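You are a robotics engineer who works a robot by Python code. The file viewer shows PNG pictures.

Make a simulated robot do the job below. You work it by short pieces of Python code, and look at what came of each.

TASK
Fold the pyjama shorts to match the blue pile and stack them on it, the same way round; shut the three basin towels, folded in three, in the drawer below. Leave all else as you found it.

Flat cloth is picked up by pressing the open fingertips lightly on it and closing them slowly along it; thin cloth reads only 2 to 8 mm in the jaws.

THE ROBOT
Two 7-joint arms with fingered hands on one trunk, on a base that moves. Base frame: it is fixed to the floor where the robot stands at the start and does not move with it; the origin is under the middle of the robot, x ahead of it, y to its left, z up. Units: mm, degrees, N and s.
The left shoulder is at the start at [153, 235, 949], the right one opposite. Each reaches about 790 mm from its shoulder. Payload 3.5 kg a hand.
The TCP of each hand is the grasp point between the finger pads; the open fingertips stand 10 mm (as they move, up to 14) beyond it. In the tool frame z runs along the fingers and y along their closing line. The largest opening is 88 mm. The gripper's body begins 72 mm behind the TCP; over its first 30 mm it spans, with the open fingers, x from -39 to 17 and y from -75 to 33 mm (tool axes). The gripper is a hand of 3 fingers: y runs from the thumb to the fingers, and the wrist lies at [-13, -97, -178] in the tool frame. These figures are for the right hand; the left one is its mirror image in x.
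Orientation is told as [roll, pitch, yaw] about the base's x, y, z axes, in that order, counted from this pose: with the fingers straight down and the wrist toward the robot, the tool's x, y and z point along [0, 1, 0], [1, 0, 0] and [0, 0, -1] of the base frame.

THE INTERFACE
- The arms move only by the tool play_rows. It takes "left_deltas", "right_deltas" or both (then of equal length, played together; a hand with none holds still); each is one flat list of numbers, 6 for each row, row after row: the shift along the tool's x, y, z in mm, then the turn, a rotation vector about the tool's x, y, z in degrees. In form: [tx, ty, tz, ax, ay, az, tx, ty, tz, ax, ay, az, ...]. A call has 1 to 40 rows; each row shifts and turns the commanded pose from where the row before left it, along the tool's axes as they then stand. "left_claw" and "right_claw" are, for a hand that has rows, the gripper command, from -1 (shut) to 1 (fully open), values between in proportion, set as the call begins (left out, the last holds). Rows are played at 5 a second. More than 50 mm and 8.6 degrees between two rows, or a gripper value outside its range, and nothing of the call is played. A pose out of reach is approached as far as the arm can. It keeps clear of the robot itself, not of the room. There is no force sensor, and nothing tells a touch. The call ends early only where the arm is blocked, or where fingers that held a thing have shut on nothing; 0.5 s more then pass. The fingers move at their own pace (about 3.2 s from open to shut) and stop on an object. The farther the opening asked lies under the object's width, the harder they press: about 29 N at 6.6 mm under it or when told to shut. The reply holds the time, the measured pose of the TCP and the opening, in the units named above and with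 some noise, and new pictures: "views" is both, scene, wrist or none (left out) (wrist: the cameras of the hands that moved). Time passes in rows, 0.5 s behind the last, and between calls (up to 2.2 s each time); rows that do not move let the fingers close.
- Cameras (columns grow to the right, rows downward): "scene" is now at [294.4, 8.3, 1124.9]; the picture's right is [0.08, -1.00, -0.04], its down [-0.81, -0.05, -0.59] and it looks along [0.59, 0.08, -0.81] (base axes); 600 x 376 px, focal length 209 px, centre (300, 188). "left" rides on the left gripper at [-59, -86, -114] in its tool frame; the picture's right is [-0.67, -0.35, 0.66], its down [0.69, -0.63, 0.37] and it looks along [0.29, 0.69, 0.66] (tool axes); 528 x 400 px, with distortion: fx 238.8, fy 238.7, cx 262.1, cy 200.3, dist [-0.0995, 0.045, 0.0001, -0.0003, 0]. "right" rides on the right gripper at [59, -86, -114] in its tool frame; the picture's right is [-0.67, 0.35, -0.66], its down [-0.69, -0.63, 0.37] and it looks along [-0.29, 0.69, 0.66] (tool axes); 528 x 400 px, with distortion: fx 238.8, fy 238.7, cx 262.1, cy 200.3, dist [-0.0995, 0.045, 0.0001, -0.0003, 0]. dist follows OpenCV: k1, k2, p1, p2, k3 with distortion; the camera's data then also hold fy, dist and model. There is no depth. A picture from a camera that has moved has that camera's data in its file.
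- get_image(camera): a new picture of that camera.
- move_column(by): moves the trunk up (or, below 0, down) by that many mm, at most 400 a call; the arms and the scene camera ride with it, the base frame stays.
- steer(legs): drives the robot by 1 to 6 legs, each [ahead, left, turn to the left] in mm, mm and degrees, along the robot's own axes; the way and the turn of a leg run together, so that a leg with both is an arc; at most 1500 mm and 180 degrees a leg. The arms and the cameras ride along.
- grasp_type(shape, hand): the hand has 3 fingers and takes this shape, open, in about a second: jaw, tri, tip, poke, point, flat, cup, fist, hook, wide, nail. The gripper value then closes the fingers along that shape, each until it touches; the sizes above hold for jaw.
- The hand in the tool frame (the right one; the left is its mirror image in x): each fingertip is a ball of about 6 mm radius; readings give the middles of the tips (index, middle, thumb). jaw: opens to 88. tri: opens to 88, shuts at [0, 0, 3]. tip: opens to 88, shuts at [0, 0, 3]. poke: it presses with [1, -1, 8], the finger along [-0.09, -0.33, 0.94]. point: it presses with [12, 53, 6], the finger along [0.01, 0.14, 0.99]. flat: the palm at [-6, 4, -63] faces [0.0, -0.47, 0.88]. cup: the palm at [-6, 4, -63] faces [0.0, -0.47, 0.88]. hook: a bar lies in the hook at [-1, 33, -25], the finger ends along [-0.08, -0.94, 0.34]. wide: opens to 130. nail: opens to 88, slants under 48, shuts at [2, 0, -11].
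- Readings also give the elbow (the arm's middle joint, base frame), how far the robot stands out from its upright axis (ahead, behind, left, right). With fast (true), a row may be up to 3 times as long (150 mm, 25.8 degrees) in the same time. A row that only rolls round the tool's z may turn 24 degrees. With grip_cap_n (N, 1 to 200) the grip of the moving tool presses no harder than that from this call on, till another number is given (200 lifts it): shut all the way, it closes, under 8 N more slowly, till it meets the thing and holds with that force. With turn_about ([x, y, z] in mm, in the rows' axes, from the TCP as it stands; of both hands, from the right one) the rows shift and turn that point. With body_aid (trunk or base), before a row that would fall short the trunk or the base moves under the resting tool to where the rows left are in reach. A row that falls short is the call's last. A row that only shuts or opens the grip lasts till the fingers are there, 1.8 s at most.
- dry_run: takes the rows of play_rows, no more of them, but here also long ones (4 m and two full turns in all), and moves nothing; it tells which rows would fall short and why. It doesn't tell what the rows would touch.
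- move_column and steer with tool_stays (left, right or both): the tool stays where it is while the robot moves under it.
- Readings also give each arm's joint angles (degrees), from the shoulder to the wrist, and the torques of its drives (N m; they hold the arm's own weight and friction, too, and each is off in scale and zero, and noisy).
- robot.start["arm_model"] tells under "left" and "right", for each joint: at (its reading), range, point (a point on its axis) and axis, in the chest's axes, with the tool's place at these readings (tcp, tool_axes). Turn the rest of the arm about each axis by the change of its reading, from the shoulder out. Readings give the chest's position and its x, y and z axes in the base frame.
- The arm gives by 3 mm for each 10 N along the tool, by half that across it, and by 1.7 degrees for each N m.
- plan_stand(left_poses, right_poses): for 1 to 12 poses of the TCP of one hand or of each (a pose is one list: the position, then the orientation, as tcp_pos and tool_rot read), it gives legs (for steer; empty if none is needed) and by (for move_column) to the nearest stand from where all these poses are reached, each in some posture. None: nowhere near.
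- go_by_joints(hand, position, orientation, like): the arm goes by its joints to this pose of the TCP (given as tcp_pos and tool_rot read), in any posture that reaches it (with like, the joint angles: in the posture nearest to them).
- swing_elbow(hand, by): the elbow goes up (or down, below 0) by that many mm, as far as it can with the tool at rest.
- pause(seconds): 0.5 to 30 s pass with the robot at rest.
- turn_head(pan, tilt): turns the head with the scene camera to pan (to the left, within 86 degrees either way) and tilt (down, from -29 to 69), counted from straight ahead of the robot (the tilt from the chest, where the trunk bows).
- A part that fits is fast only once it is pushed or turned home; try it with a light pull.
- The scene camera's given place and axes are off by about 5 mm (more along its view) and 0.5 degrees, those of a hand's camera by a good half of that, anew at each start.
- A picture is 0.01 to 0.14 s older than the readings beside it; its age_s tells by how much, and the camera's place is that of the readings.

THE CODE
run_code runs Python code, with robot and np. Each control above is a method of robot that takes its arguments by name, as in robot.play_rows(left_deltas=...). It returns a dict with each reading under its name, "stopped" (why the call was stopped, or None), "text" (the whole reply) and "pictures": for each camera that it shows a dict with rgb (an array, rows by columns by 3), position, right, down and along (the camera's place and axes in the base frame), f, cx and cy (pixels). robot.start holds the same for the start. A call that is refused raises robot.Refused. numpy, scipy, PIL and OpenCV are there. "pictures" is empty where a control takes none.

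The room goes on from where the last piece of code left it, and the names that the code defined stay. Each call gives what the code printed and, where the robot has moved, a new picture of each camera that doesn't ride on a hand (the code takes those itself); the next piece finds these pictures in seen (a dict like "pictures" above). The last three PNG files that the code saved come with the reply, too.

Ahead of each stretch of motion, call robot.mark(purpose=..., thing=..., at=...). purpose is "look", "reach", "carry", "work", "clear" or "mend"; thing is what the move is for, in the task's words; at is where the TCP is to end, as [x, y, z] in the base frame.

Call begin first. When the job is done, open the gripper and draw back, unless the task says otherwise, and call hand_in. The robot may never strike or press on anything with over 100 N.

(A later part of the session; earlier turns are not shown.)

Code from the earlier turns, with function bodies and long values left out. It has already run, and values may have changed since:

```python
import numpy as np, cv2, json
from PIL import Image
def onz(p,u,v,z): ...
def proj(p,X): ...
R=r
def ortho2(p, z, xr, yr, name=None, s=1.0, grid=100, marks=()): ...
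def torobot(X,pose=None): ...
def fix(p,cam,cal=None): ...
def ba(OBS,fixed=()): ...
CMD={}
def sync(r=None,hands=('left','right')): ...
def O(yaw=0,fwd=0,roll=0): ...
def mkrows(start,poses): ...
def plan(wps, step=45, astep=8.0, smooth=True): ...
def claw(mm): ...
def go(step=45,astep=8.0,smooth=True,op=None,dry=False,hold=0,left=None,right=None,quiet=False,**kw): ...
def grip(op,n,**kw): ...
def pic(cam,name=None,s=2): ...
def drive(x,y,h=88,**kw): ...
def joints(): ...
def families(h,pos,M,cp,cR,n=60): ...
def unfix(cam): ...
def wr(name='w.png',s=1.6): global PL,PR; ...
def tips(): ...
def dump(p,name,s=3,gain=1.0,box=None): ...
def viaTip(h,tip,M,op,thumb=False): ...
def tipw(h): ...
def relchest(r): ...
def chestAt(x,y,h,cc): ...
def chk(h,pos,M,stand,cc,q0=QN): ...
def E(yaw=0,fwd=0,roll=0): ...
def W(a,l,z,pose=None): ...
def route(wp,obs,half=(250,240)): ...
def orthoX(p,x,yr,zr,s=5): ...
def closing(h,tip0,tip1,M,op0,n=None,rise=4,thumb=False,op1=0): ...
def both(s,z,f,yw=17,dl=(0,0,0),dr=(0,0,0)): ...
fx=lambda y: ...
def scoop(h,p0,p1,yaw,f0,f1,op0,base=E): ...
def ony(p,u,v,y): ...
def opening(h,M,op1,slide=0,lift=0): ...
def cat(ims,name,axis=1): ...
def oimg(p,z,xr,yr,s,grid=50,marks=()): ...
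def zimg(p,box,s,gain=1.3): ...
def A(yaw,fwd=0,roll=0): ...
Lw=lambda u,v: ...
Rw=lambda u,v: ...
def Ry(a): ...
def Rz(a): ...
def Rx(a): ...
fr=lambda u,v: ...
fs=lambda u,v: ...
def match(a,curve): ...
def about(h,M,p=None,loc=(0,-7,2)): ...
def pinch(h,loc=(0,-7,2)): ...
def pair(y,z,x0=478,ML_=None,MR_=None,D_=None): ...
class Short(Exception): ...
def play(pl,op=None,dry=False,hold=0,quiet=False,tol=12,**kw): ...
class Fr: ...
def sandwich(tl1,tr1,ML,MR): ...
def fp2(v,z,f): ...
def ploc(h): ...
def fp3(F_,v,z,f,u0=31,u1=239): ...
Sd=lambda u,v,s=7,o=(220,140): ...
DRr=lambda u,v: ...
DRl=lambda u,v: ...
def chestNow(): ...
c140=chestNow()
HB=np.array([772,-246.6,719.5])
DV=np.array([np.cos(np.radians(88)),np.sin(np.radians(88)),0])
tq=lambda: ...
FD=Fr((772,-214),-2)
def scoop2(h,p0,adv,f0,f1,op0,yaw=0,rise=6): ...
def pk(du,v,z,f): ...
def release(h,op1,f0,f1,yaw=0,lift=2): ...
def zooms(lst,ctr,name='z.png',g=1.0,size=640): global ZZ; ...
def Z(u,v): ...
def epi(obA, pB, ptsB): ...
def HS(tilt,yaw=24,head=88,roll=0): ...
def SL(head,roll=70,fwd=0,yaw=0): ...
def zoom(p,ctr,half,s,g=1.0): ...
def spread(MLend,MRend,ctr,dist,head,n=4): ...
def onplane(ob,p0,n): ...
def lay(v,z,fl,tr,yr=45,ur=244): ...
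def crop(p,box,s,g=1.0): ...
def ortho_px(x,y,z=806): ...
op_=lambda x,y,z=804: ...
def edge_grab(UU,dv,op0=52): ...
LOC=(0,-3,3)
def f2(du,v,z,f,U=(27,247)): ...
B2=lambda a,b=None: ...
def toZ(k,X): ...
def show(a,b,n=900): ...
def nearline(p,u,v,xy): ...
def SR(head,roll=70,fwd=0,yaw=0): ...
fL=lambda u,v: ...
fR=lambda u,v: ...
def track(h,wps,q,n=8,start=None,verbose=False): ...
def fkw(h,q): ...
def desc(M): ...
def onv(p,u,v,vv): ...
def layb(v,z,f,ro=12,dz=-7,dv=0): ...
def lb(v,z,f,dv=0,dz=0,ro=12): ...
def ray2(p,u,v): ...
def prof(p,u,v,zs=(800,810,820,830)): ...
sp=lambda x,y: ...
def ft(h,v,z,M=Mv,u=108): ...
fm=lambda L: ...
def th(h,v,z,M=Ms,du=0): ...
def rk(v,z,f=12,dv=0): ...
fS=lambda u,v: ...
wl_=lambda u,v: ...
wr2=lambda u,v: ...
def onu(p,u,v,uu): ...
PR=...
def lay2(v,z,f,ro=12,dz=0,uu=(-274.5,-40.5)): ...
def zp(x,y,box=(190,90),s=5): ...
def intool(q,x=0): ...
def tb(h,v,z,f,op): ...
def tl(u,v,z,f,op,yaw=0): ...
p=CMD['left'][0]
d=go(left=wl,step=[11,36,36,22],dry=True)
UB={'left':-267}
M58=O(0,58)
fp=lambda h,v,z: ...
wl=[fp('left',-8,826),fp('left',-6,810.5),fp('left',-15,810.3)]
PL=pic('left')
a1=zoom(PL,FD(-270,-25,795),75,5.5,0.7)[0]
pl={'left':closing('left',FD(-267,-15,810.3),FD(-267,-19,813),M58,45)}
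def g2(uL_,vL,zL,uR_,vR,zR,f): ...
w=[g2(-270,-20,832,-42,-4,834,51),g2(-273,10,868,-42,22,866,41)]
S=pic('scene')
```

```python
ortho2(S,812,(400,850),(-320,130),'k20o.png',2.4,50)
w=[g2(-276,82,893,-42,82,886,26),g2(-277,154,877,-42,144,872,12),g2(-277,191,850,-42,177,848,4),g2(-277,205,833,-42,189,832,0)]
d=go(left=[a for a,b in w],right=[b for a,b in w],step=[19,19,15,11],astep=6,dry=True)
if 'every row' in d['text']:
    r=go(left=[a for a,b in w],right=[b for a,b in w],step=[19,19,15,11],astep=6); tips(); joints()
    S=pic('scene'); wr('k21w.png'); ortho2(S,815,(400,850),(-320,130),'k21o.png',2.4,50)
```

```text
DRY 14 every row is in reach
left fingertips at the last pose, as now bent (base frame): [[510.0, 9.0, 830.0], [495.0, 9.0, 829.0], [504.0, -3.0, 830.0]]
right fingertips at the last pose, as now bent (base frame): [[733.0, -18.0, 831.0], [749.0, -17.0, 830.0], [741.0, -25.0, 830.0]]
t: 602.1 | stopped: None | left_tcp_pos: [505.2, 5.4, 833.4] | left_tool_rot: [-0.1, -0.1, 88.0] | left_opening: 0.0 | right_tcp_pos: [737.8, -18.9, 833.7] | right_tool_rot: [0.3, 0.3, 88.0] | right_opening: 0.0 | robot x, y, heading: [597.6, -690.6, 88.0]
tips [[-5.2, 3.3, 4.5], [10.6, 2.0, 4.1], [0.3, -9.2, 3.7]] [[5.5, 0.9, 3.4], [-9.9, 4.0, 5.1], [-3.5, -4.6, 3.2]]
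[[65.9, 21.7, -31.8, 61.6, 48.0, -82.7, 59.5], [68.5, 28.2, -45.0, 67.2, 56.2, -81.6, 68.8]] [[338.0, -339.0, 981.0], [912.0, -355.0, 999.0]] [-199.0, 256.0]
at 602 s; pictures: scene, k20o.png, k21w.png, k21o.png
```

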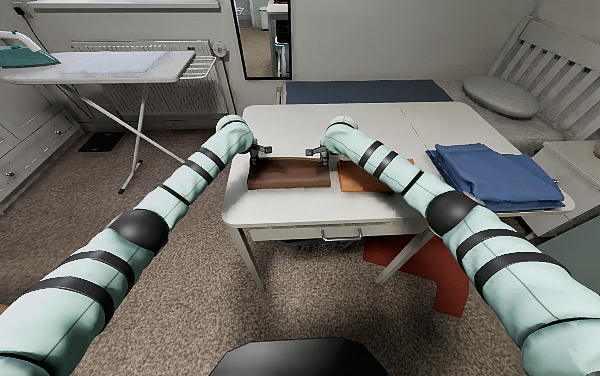

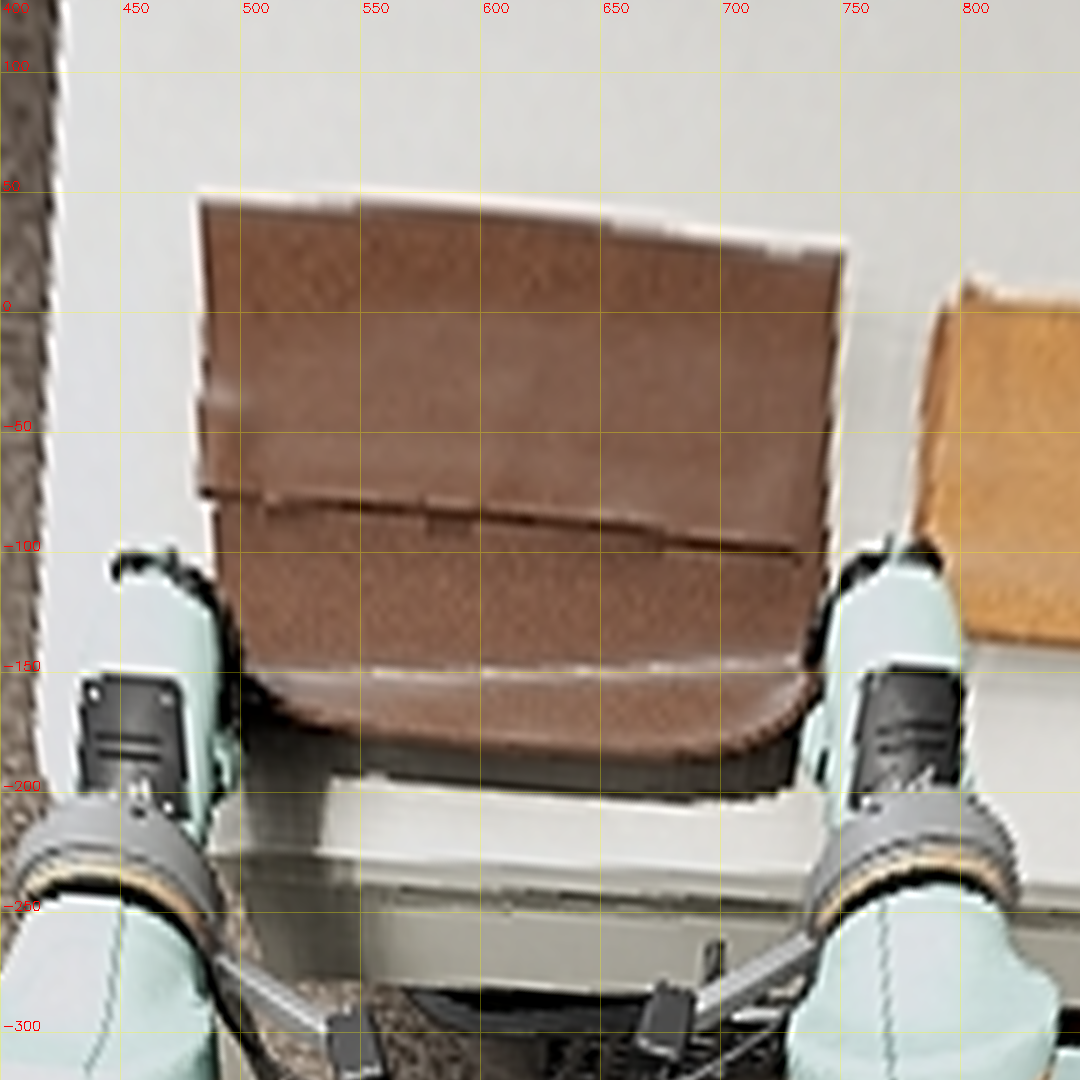

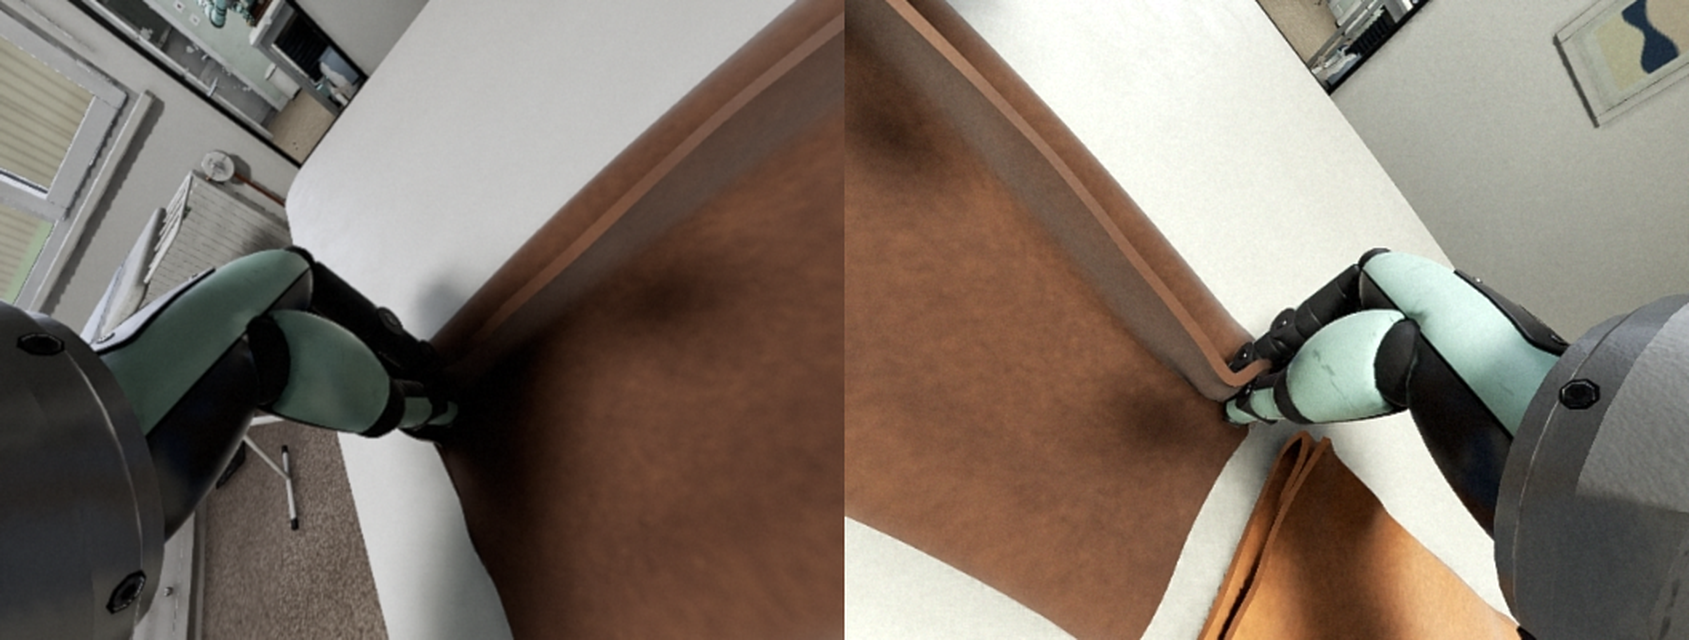

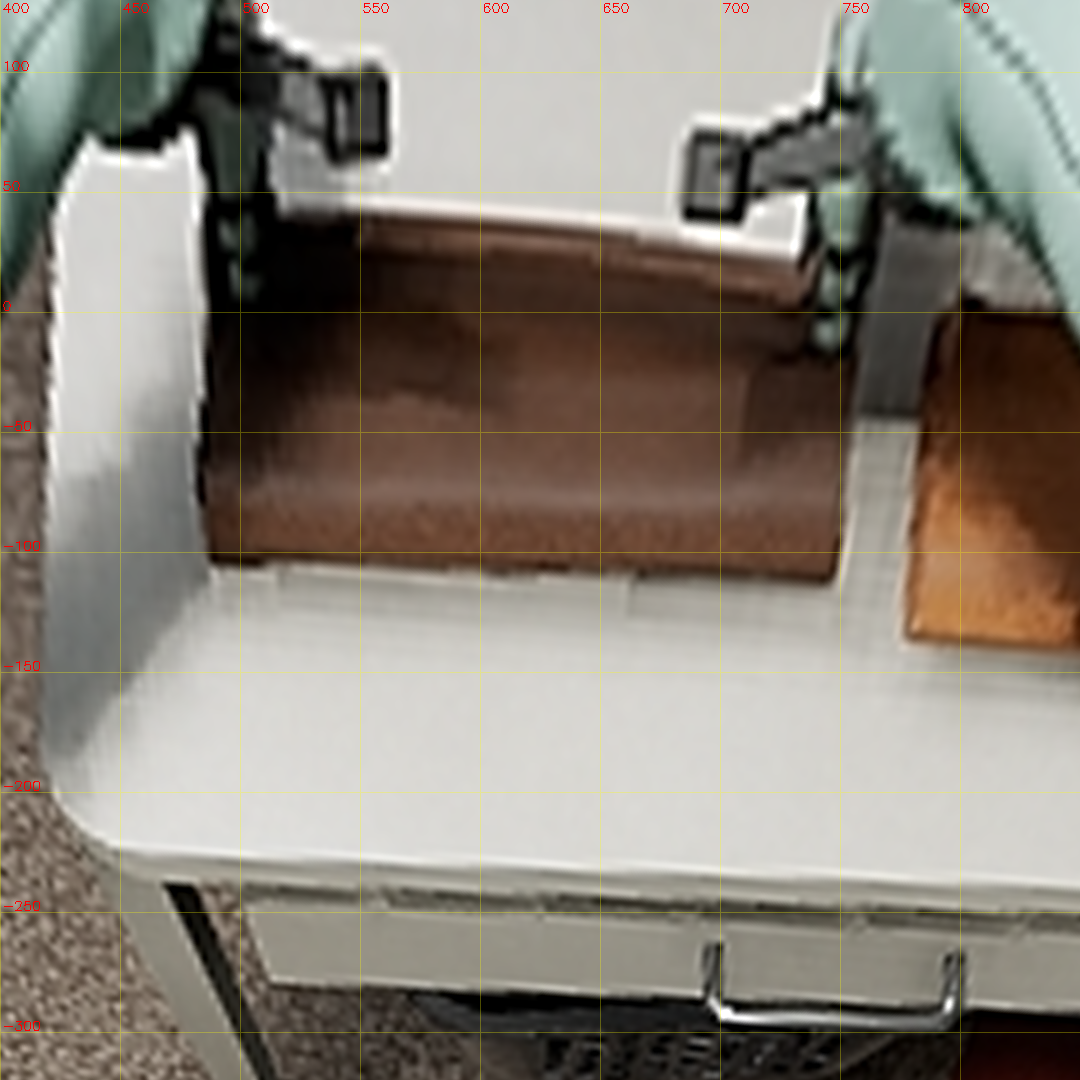

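```python
robot.mark(purpose='clear',thing='brown basin towel',at=[float(x) for x in FD(-277,205,870).round()])
pl={h:[(CMD[h][0]+[0,0,7*min(1,k/6)]+DV*2*min(1,k/4),CMD[h][1]) for k in range(1,11)] for h in ('left','right')}
r=play(pl,op=B2(54))
S=pic('scene'); wr('k22w.png'); ortho2(S,815,(400,850),(-320,130),'k22o.png',2.4,50)
```

```text
t: 604.9 | stopped: None | left_tcp_pos: [504.7, 7.1, 841.8] | left_tool_rot: [-0.1, -0.2, 88.1] | left_opening: 53.2 | right_tcp_pos: [738.6, -16.8, 840.8] | right_tool_rot: [0.2, 0.2, 88.0] | right_opening: 53.8 | robot x, y, heading: [597.6, -690.6, 88.0]
at 605 s; pictures: scene, k22w.png, k22o.png
```

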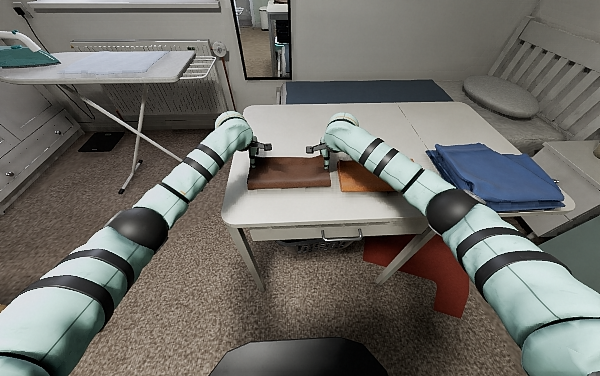

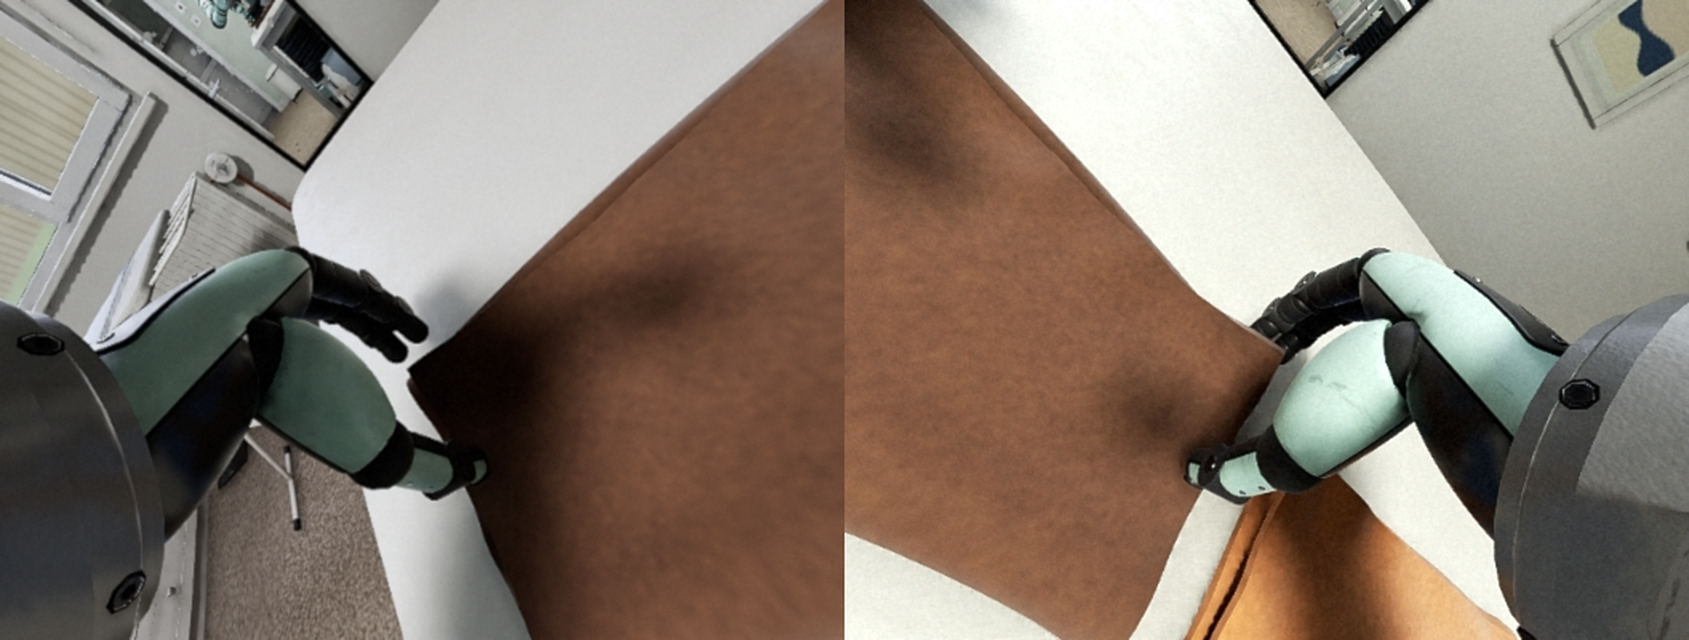

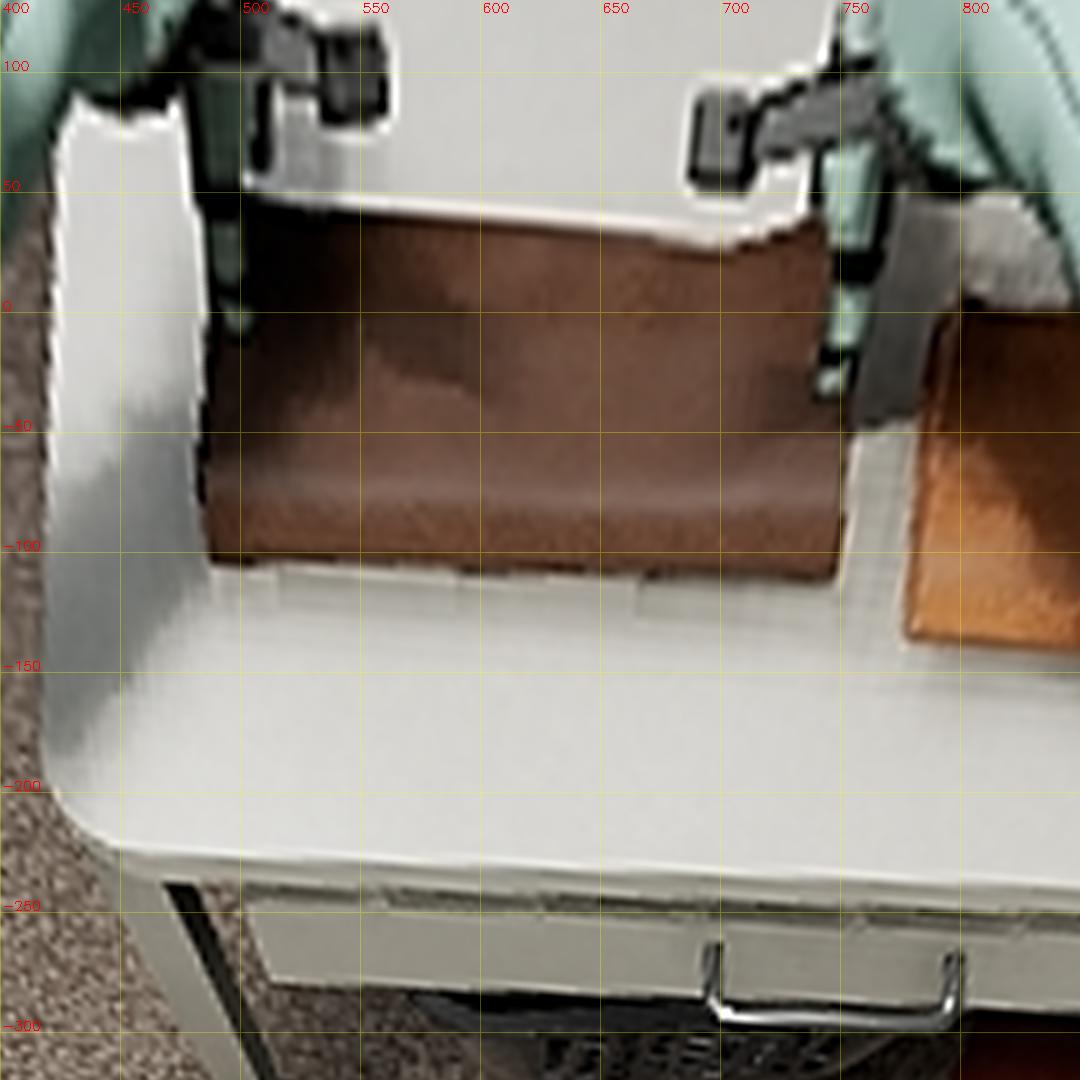

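```python
pL,pR=CMD['left'][0],CMD['right'][0]
r=go(left=[(pL+[0,2,14],None),(pL+[4,-4,52],O(0,8))],right=[(pR+[0,9,14],None),(pR+[0,6,58],O(0,8))],step=[8,16])
S=pic('scene'); wr('k23w.png'); ortho2(S,815,(400,850),(-320,130),'k23o.png',2.4,50)
stand=(632,-835,88); MH=O(0,50)
q=np.array(R['right_joint angles'])
for d in (0,100,200): q=chk('right',HB-DV*d,MH,stand,c140,q)
for h,x,y in (('left',526,-118),('right',713,-125)):
    q=np.array(R[h+'_joint angles'])
    q=chk(h,*viaTip(h,[x,y,806.5],O(0,13),56,True),stand,c140,q)
    q=chk(h,*viaTip(h,[x,y+38,812],O(0,34),0,True),stand,c140,q)
    q=chk(h,[x+35,-260,826],O(0,38),stand,c140,q)
    q=chk(h,[x+33,-335,738],O(0,12),stand,c140,q)
    q=chk(h,[x+33,-350,709],O(0,-12),stand,c140,q)
```

```text
t: 606.4 | stopped: None | left_tcp_pos: [509.1, 3.1, 893.7] | left_tool_rot: [0.1, -8.2, 88.0] | left_opening: 53.2 | right_tcp_pos: [739.2, -11.0, 899.6] | right_tool_rot: [0.2, -7.8, 88.0] | right_opening: 53.8 | robot x, y, heading: [597.6, -690.6, 88.0]
right [ 772. -247.  720.] err 0 [ 49.  31. -80.  78. -28. -78. 142.] elb [ 982. -577.  913.] wr [ 778. -445.  760.]
right [ 769. -347.  720.] err 0 [ 38.  36. -80.  96. -30. -91. 140.] elb [1016. -629.  891.] wr [ 774. -545.  760.]
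right [ 765. -446.  720.] err 0 [  27.   38.  -83.  108.  -35. -102.  139.] elb [1032. -687.  873.] wr [ 771. -645.  760.]
left [527. -85. 816.] err 0 [ 69.  21. -39.  47.  34. -55.  56.] elb [ 383. -475.  990.] wr [ 510. -219.  968.]
left [526. -76. 817.] err 0 [ 59.  20. -37.  55.  -6. -40.  76.] elb [ 368. -504.  944.] wr [ 507. -255.  910.]
left [ 561 -260  826] err 0 [ 29.  19. -35. 105. -13. -68.  77.] elb [ 333. -633.  846.] wr [ 542. -445.  906.]
left [ 559 -335  738] err 0 [ 22.  15. -33. 107.  11. -85.  69.] elb [ 346. -667.  830.] wr [ 542. -466.  892.]
left [ 559 -350  709] err 0 [  28.    7.  -22.   96.   34. -106.   65.] elb [ 390. -640.  836.] wr [ 544. -407.  903.]
right [714. -92. 816.] err 0 [ 79.  12. -55.  32.  38. -50.  65.] elb [ 843. -481. 1024.] wr [ 722. -227.  968.]
right [713. -83. 817.] err 0 [ 71.  14. -58.  43.  -3. -45.  97.] elb [ 868. -498.  983.] wr [ 720. -263.  911.]
right [ 748 -260  826] err 0 [ 40.  31. -50. 104.  -6. -77.  96.] elb [ 992. -607.  893.] wr [ 754. -446.  907.]
right [ 746 -335  738] err 0 [ 35.  29. -49. 106.  20. -88.  90.] elb [ 989. -631.  876.] wr [ 754. -467.  892.]
right [ 746 -350  709] err 0 [  40.   25.  -43.   95.   50. -100.   83.] elb [ 967. -603.  884.] wr [ 757. -408.  903.]
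at 606 s; pictures: scene, k23w.png, k23o.png
```

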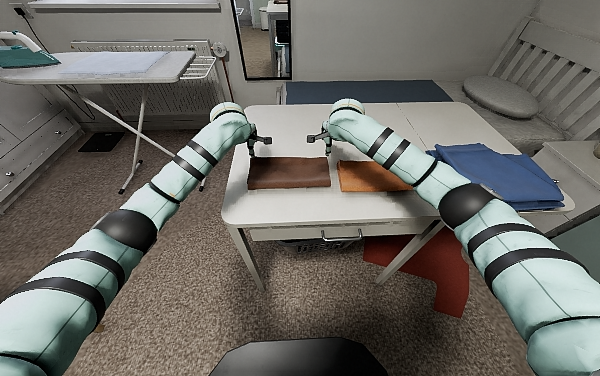

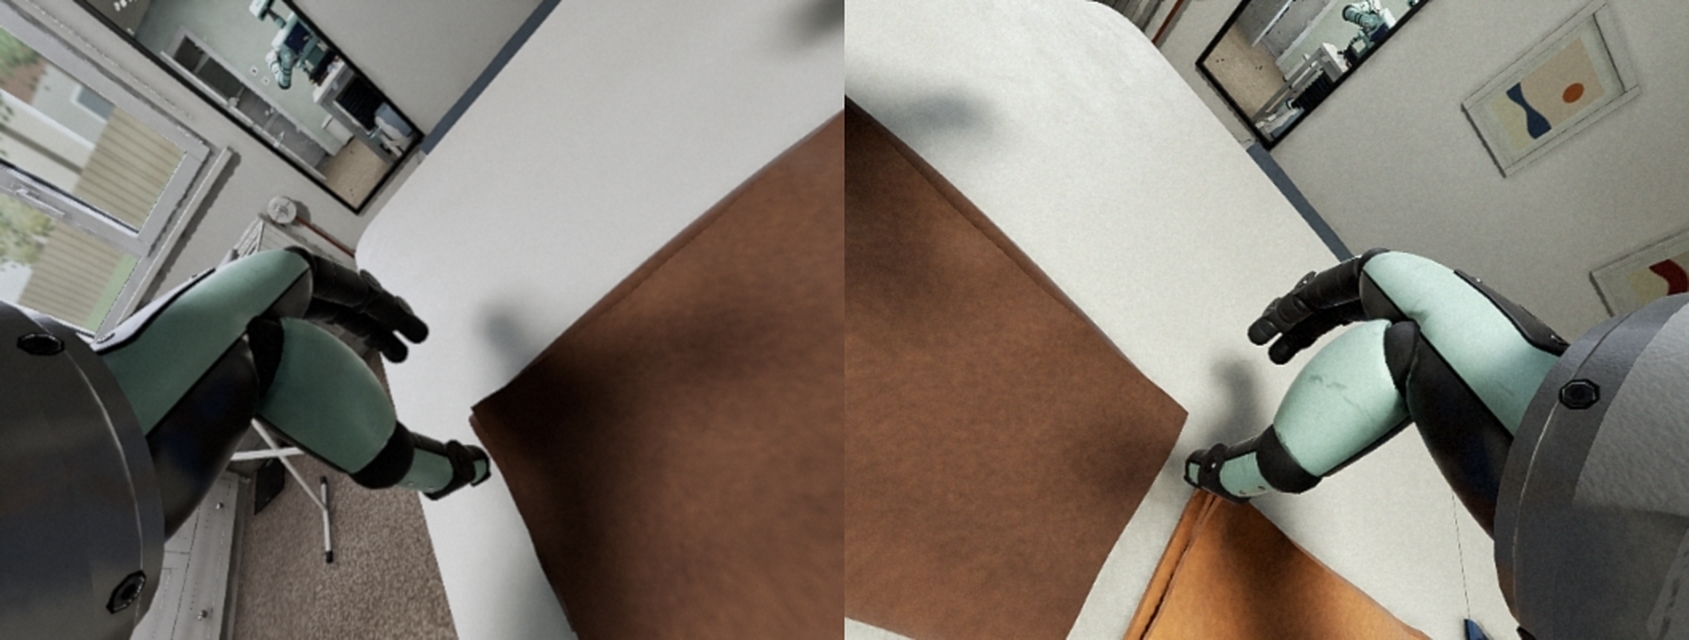

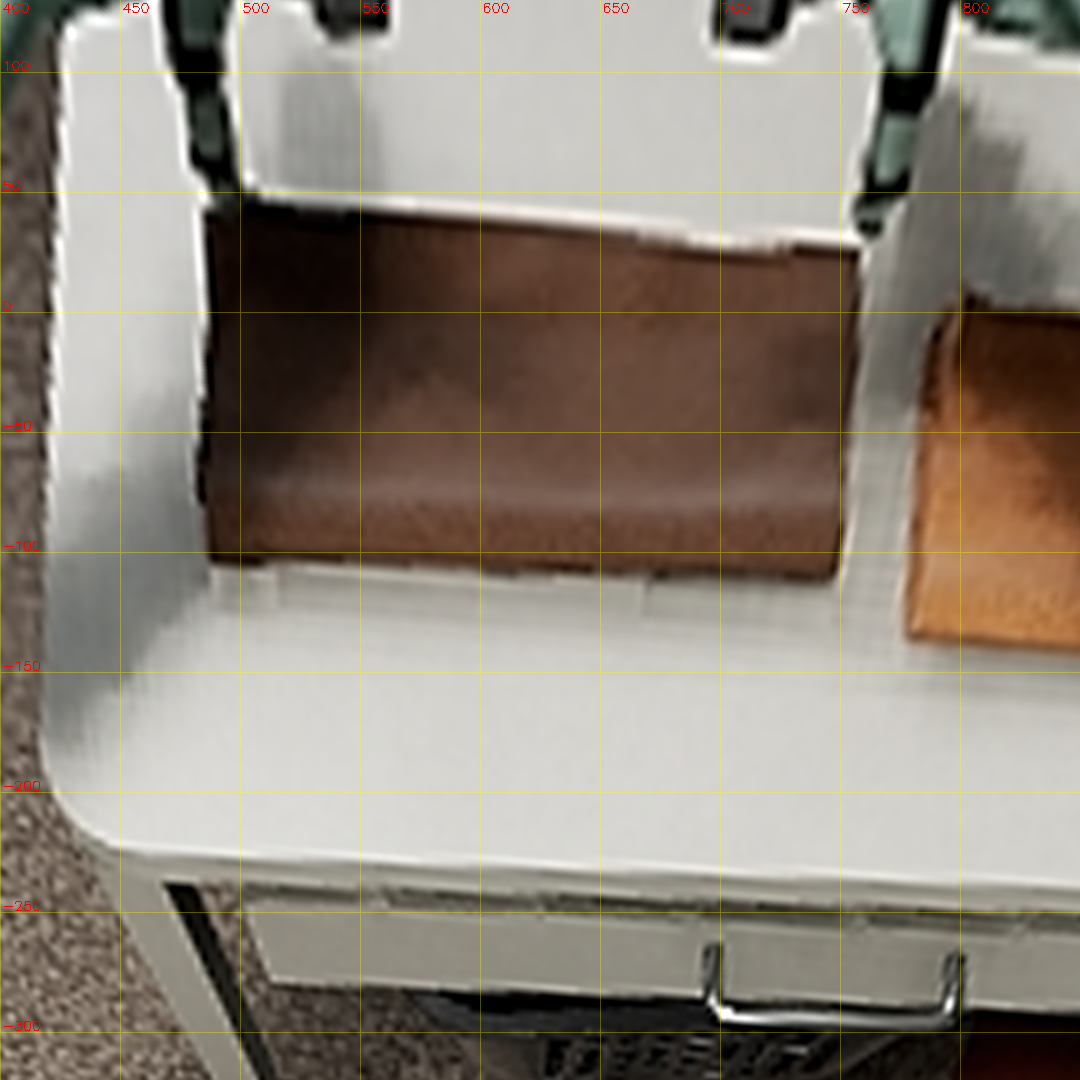

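```python
robot.mark(purpose='reach',thing='drawer handle',at=[float(x) for x in HB])
r=drive(645,-834,88)
pre=HB-MH[:,2]*50+[0,0,3]
wl=[(np.array([540,-140,890.]),O(0,11)),(np.array([528,-130,885.]),O(0,14))]
wrr=[(np.array([778,-268,858.]),O(0,24)),(pre,MH)]
d=go(left=wl,right=wrr,dry=True)
if 'every row' in d['text']:
    r=go(left=wl,right=wrr,op={'right':38,'left':56},step=35); joints()
    S=pic('scene'); wr('k24w.png')
    for nm,P_ in dict(bar=HB,l=HB+[-55,2,0],r=HB+[55,-2,0]).items(): print(nm,(proj(PR,P_)+[528,0])*1.6, proj(S,P_))
    dump(S,'k24s.png',6,1.2,(230,110,430,250))
```

```text
t: 608.3 | stopped: None | left_tcp_pos: [556.2, -140.1, 893.4] | left_tool_rot: [0.1, -8.1, 88.0] | left_opening: 53.2 | right_tcp_pos: [786.5, -153.6, 898.9] | right_tool_rot: [0.2, -7.7, 88.0] | right_opening: 53.8 | robot x, y, heading: [646.1, -834.3, 88.1]
DRY 8 every row is in reach
left fingertips at the last pose, as now bent (base frame): [[534.0, -97.0, 889.0], [520.0, -97.0, 889.0], [527.0, -162.0, 875.0]]
right fingertips at the last pose, as now bent (base frame): [[766.0, -261.0, 777.0], [780.0, -262.0, 778.0], [771.0, -306.0, 727.0]]
t: 610.3 | stopped: None | left_tcp_pos: [527.6, -130.1, 885.5] | left_tool_rot: [-0.2, -14.1, 88.0] | left_opening: 54.5 | right_tcp_pos: [769.9, -285.7, 754.0] | right_tool_rot: [-0.1, -50.1, 88.2] | right_opening: 37.0 | robot x, y, heading: [646.1, -834.2, 88.1]
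[[61.2, 29.2, -32.0, 77.4, 40.2, -78.4, 64.0], [37.5, 32.3, -65.8, 93.8, -32.8, -77.7, 125.2]] [[341.0, -495.0, 974.0], [1013.0, -624.0, 884.0]] [-199.0, 256.0]
bar [1178.81  418.13] [320.21 202.1 ]
l [1090.5   342.15] [304.74 202.67]
r [1254.64  481.18] [335.59 201.53]
at 610 s; pictures: scene, k24w.png, k24s.png
```

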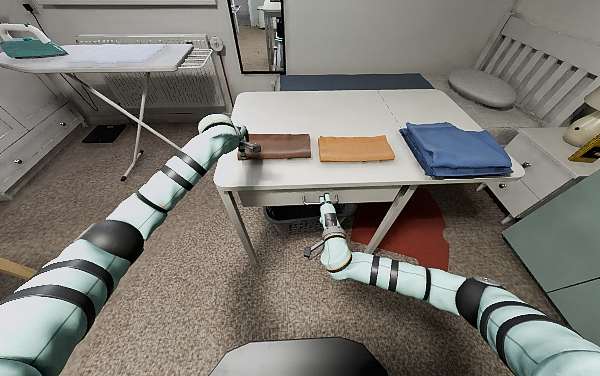

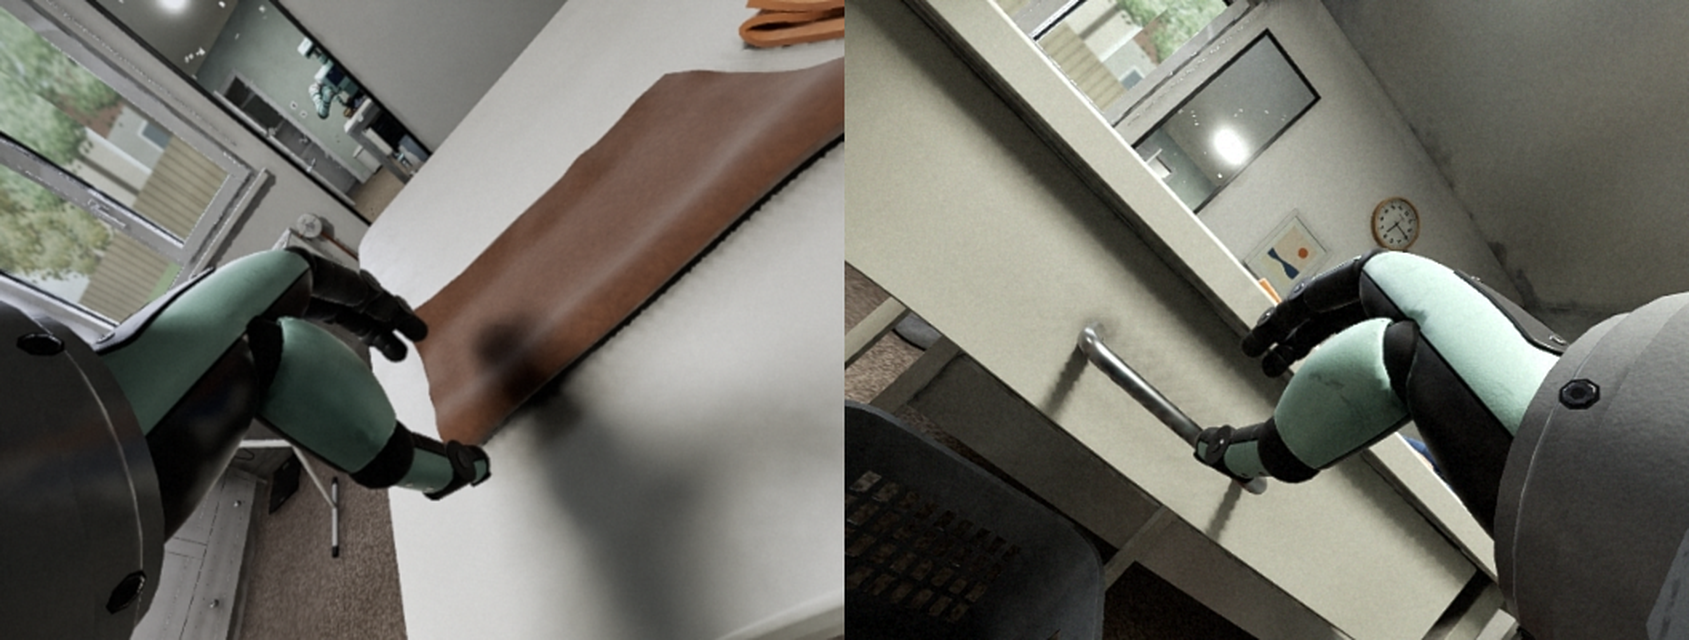

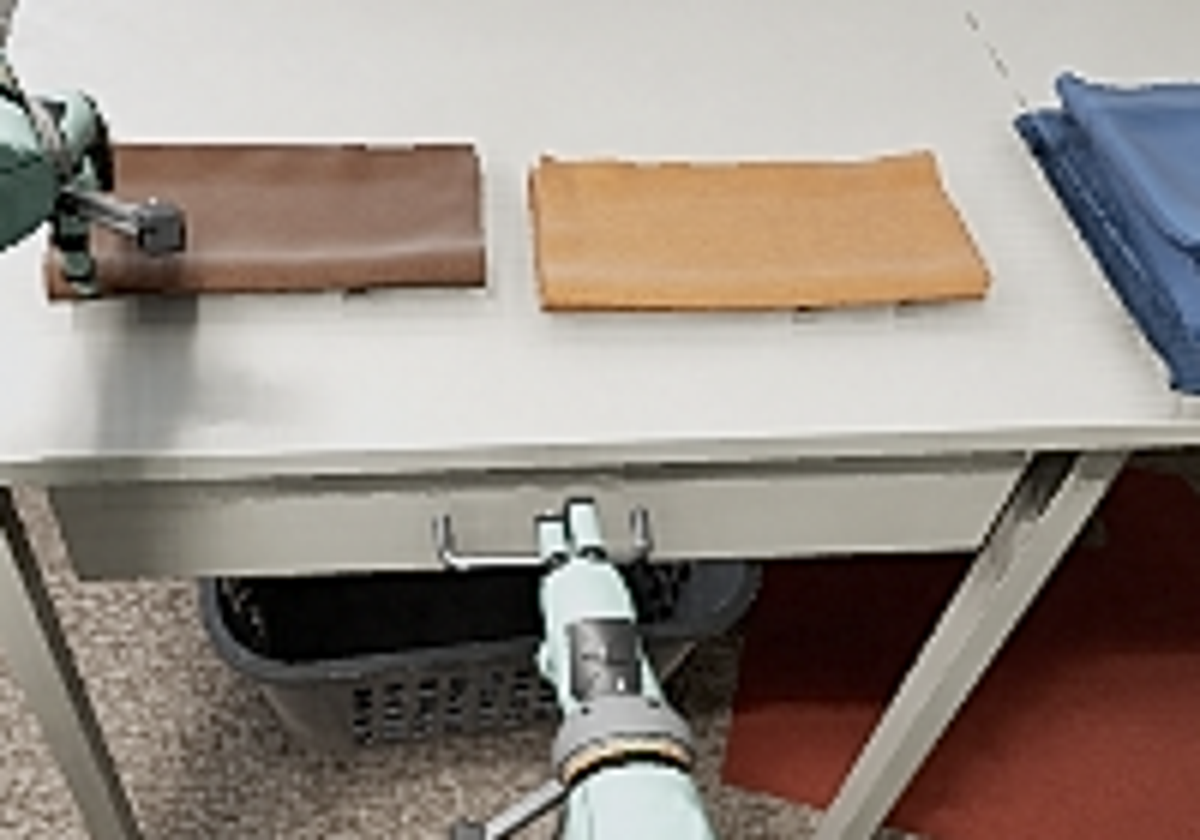

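```python
G=HB-DV*3+MH[:,2]*4-MH[:,1]*1
r=go(right=[(G,MH)],step=14,hold=1)
r=grip({'right':0},2); tips()
tq=lambda: print([R[k] for k in R if 'right' in k and 'torque' in k])
tq()
robot.mark(purpose='work',thing='drawer',at=[float(x) for x in (G-DV*197).round()])
G2=G+[0,0,-3]
pl=[(G-DV*d+[0,0,-3*min(1,d/60)],MH) for d in (3,8,15,25,38,54,73,95,118,141,162,179,191,197)]
d=play({'right':pl},dry=True)
if R['right_opening']>4 and 'every row' in d['text']:
    r=play({'right':pl}); tips(); tq(); joints()
S=pic('scene'); wr('k25w.png'); dump(S,'k25s.png',6,1.2,(220,120,440,290))
```

```text
t: 611.5 | stopped: None | left_tcp_pos: [527.7, -130.0, 885.2] | left_tool_rot: [-0.2, -14.1, 88.0] | left_opening: 54.5 | right_tcp_pos: [771.9, -247.1, 715.9] | right_tool_rot: [-0.1, -50.1, 88.1] | right_opening: 37.0 | robot x, y, heading: [646.1, -834.2, 88.1]
t: 614.0 | stopped: None | left_tcp_pos: [527.6, -129.1, 884.7] | left_tool_rot: [-0.2, -14.0, 88.0] | left_opening: 54.5 | right_tcp_pos: [772.0, -244.8, 712.5] | right_tool_rot: [-0.1, -49.9, 88.1] | right_opening: 0.0 | robot x, y, heading: [646.1, -834.1, 88.1]
tips [[-4.8, 32.7, 4.4], [9.3, 33.3, 4.6], [-0.5, -34.1, 2.2]] [[5.1, 4.0, 2.4], [-10.5, 2.9, 1.4], [0.3, -3.2, 1.1]]
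[[12.78, 2.24, 4.79, 5.9, -1.43, -1.23, 0.16]]
DRY 14 every row is in reach
right fingertips at the last pose, as now bent (base frame): [[760.0, -440.0, 715.0], [776.0, -442.0, 713.0], [765.0, -446.0, 710.0]]
at 614 s; pictures: scene, k25w.png, k25s.png
```

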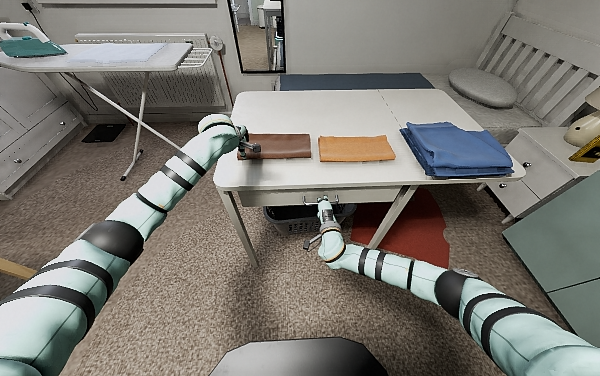

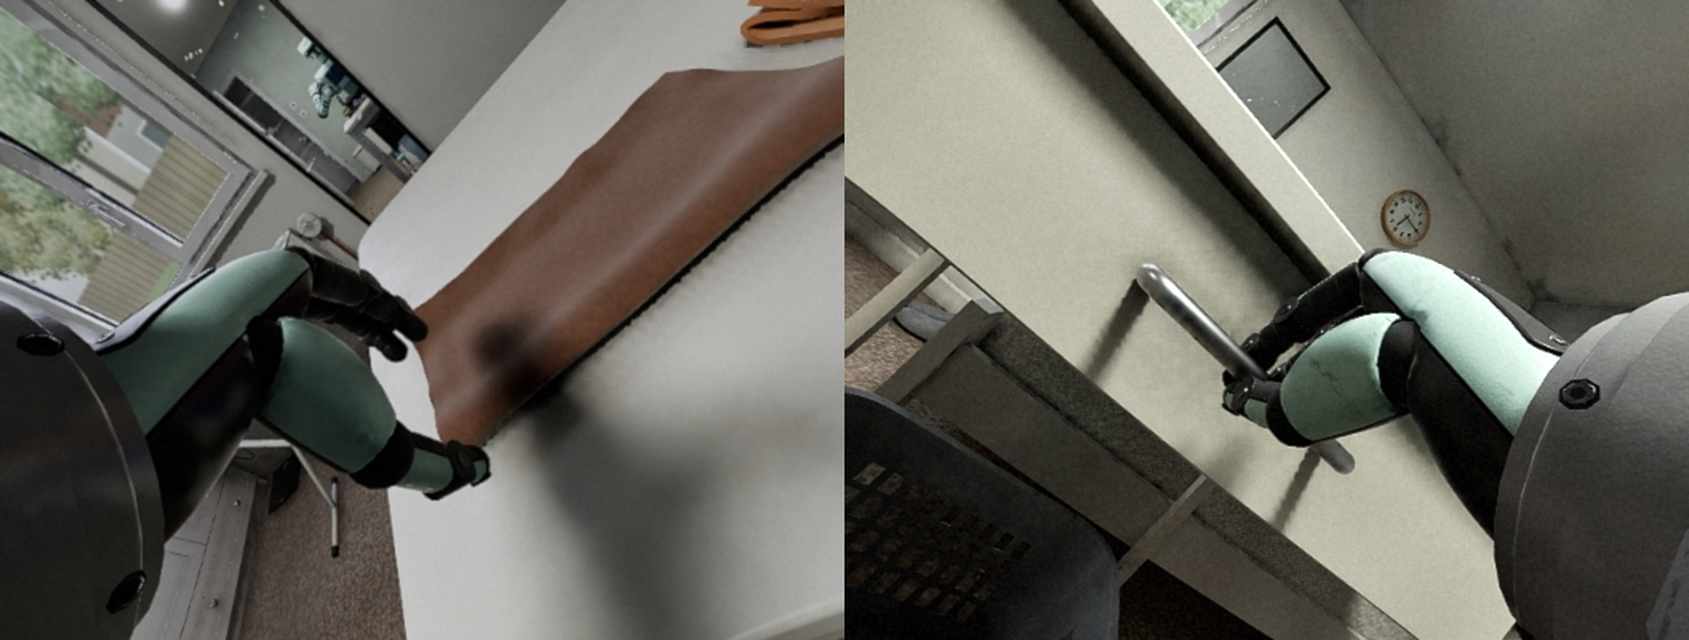

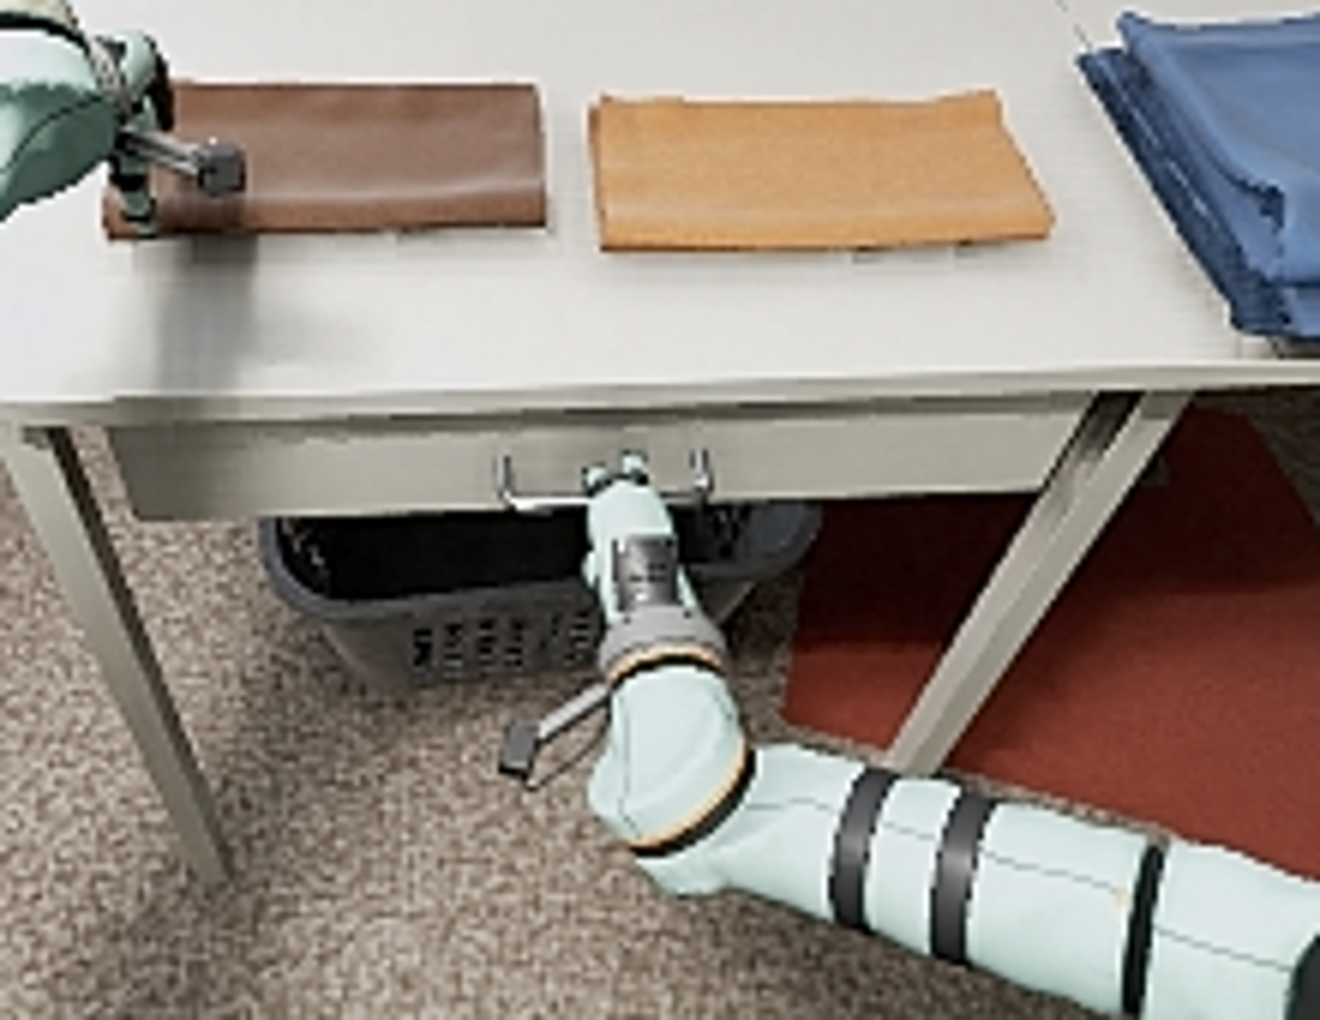

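```python
r=play({'right':pl}); tips(); tq(); joints()
S=pic('scene'); wr('k26w.png'); dump(S,'k26s.png',6,1.2,(220,120,440,290))
print([FD.inv(onz(S,*q,774)).round() for q in [(240,240)]])
```

```text
t: 617.2 | stopped: None | left_tcp_pos: [528.1, -129.2, 884.4] | left_tool_rot: [-0.2, -14.0, 88.0] | left_opening: 54.5 | right_tcp_pos: [765.6, -439.6, 711.1] | right_tool_rot: [-0.2, -49.9, 88.1] | right_opening: 0.0 | robot x, y, heading: [646.1, -834.1, 88.1]
tips [[-4.8, 32.7, 4.4], [9.3, 33.3, 4.6], [-0.5, -34.1, 2.2]] [[4.6, 4.8, 4.0], [-10.4, 2.2, 2.6], [0.0, -1.4, 0.4]]
[[1.09, 0.24, -1.31, 7.15, -1.08, -0.4, 0.13]]
[[61.1, 29.2, -32.0, 77.6, 40.2, -78.6, 64.1], [18.8, 33.2, -73.1, 105.0, -46.4, -90.7, 130.8]] [[341.0, -495.0, 973.0], [1029.0, -724.0, 851.0]] [-199.0, 256.0]
[array([-248., -192.,  774.])]
at 617 s; pictures: scene, k26w.png, k26s.png
```

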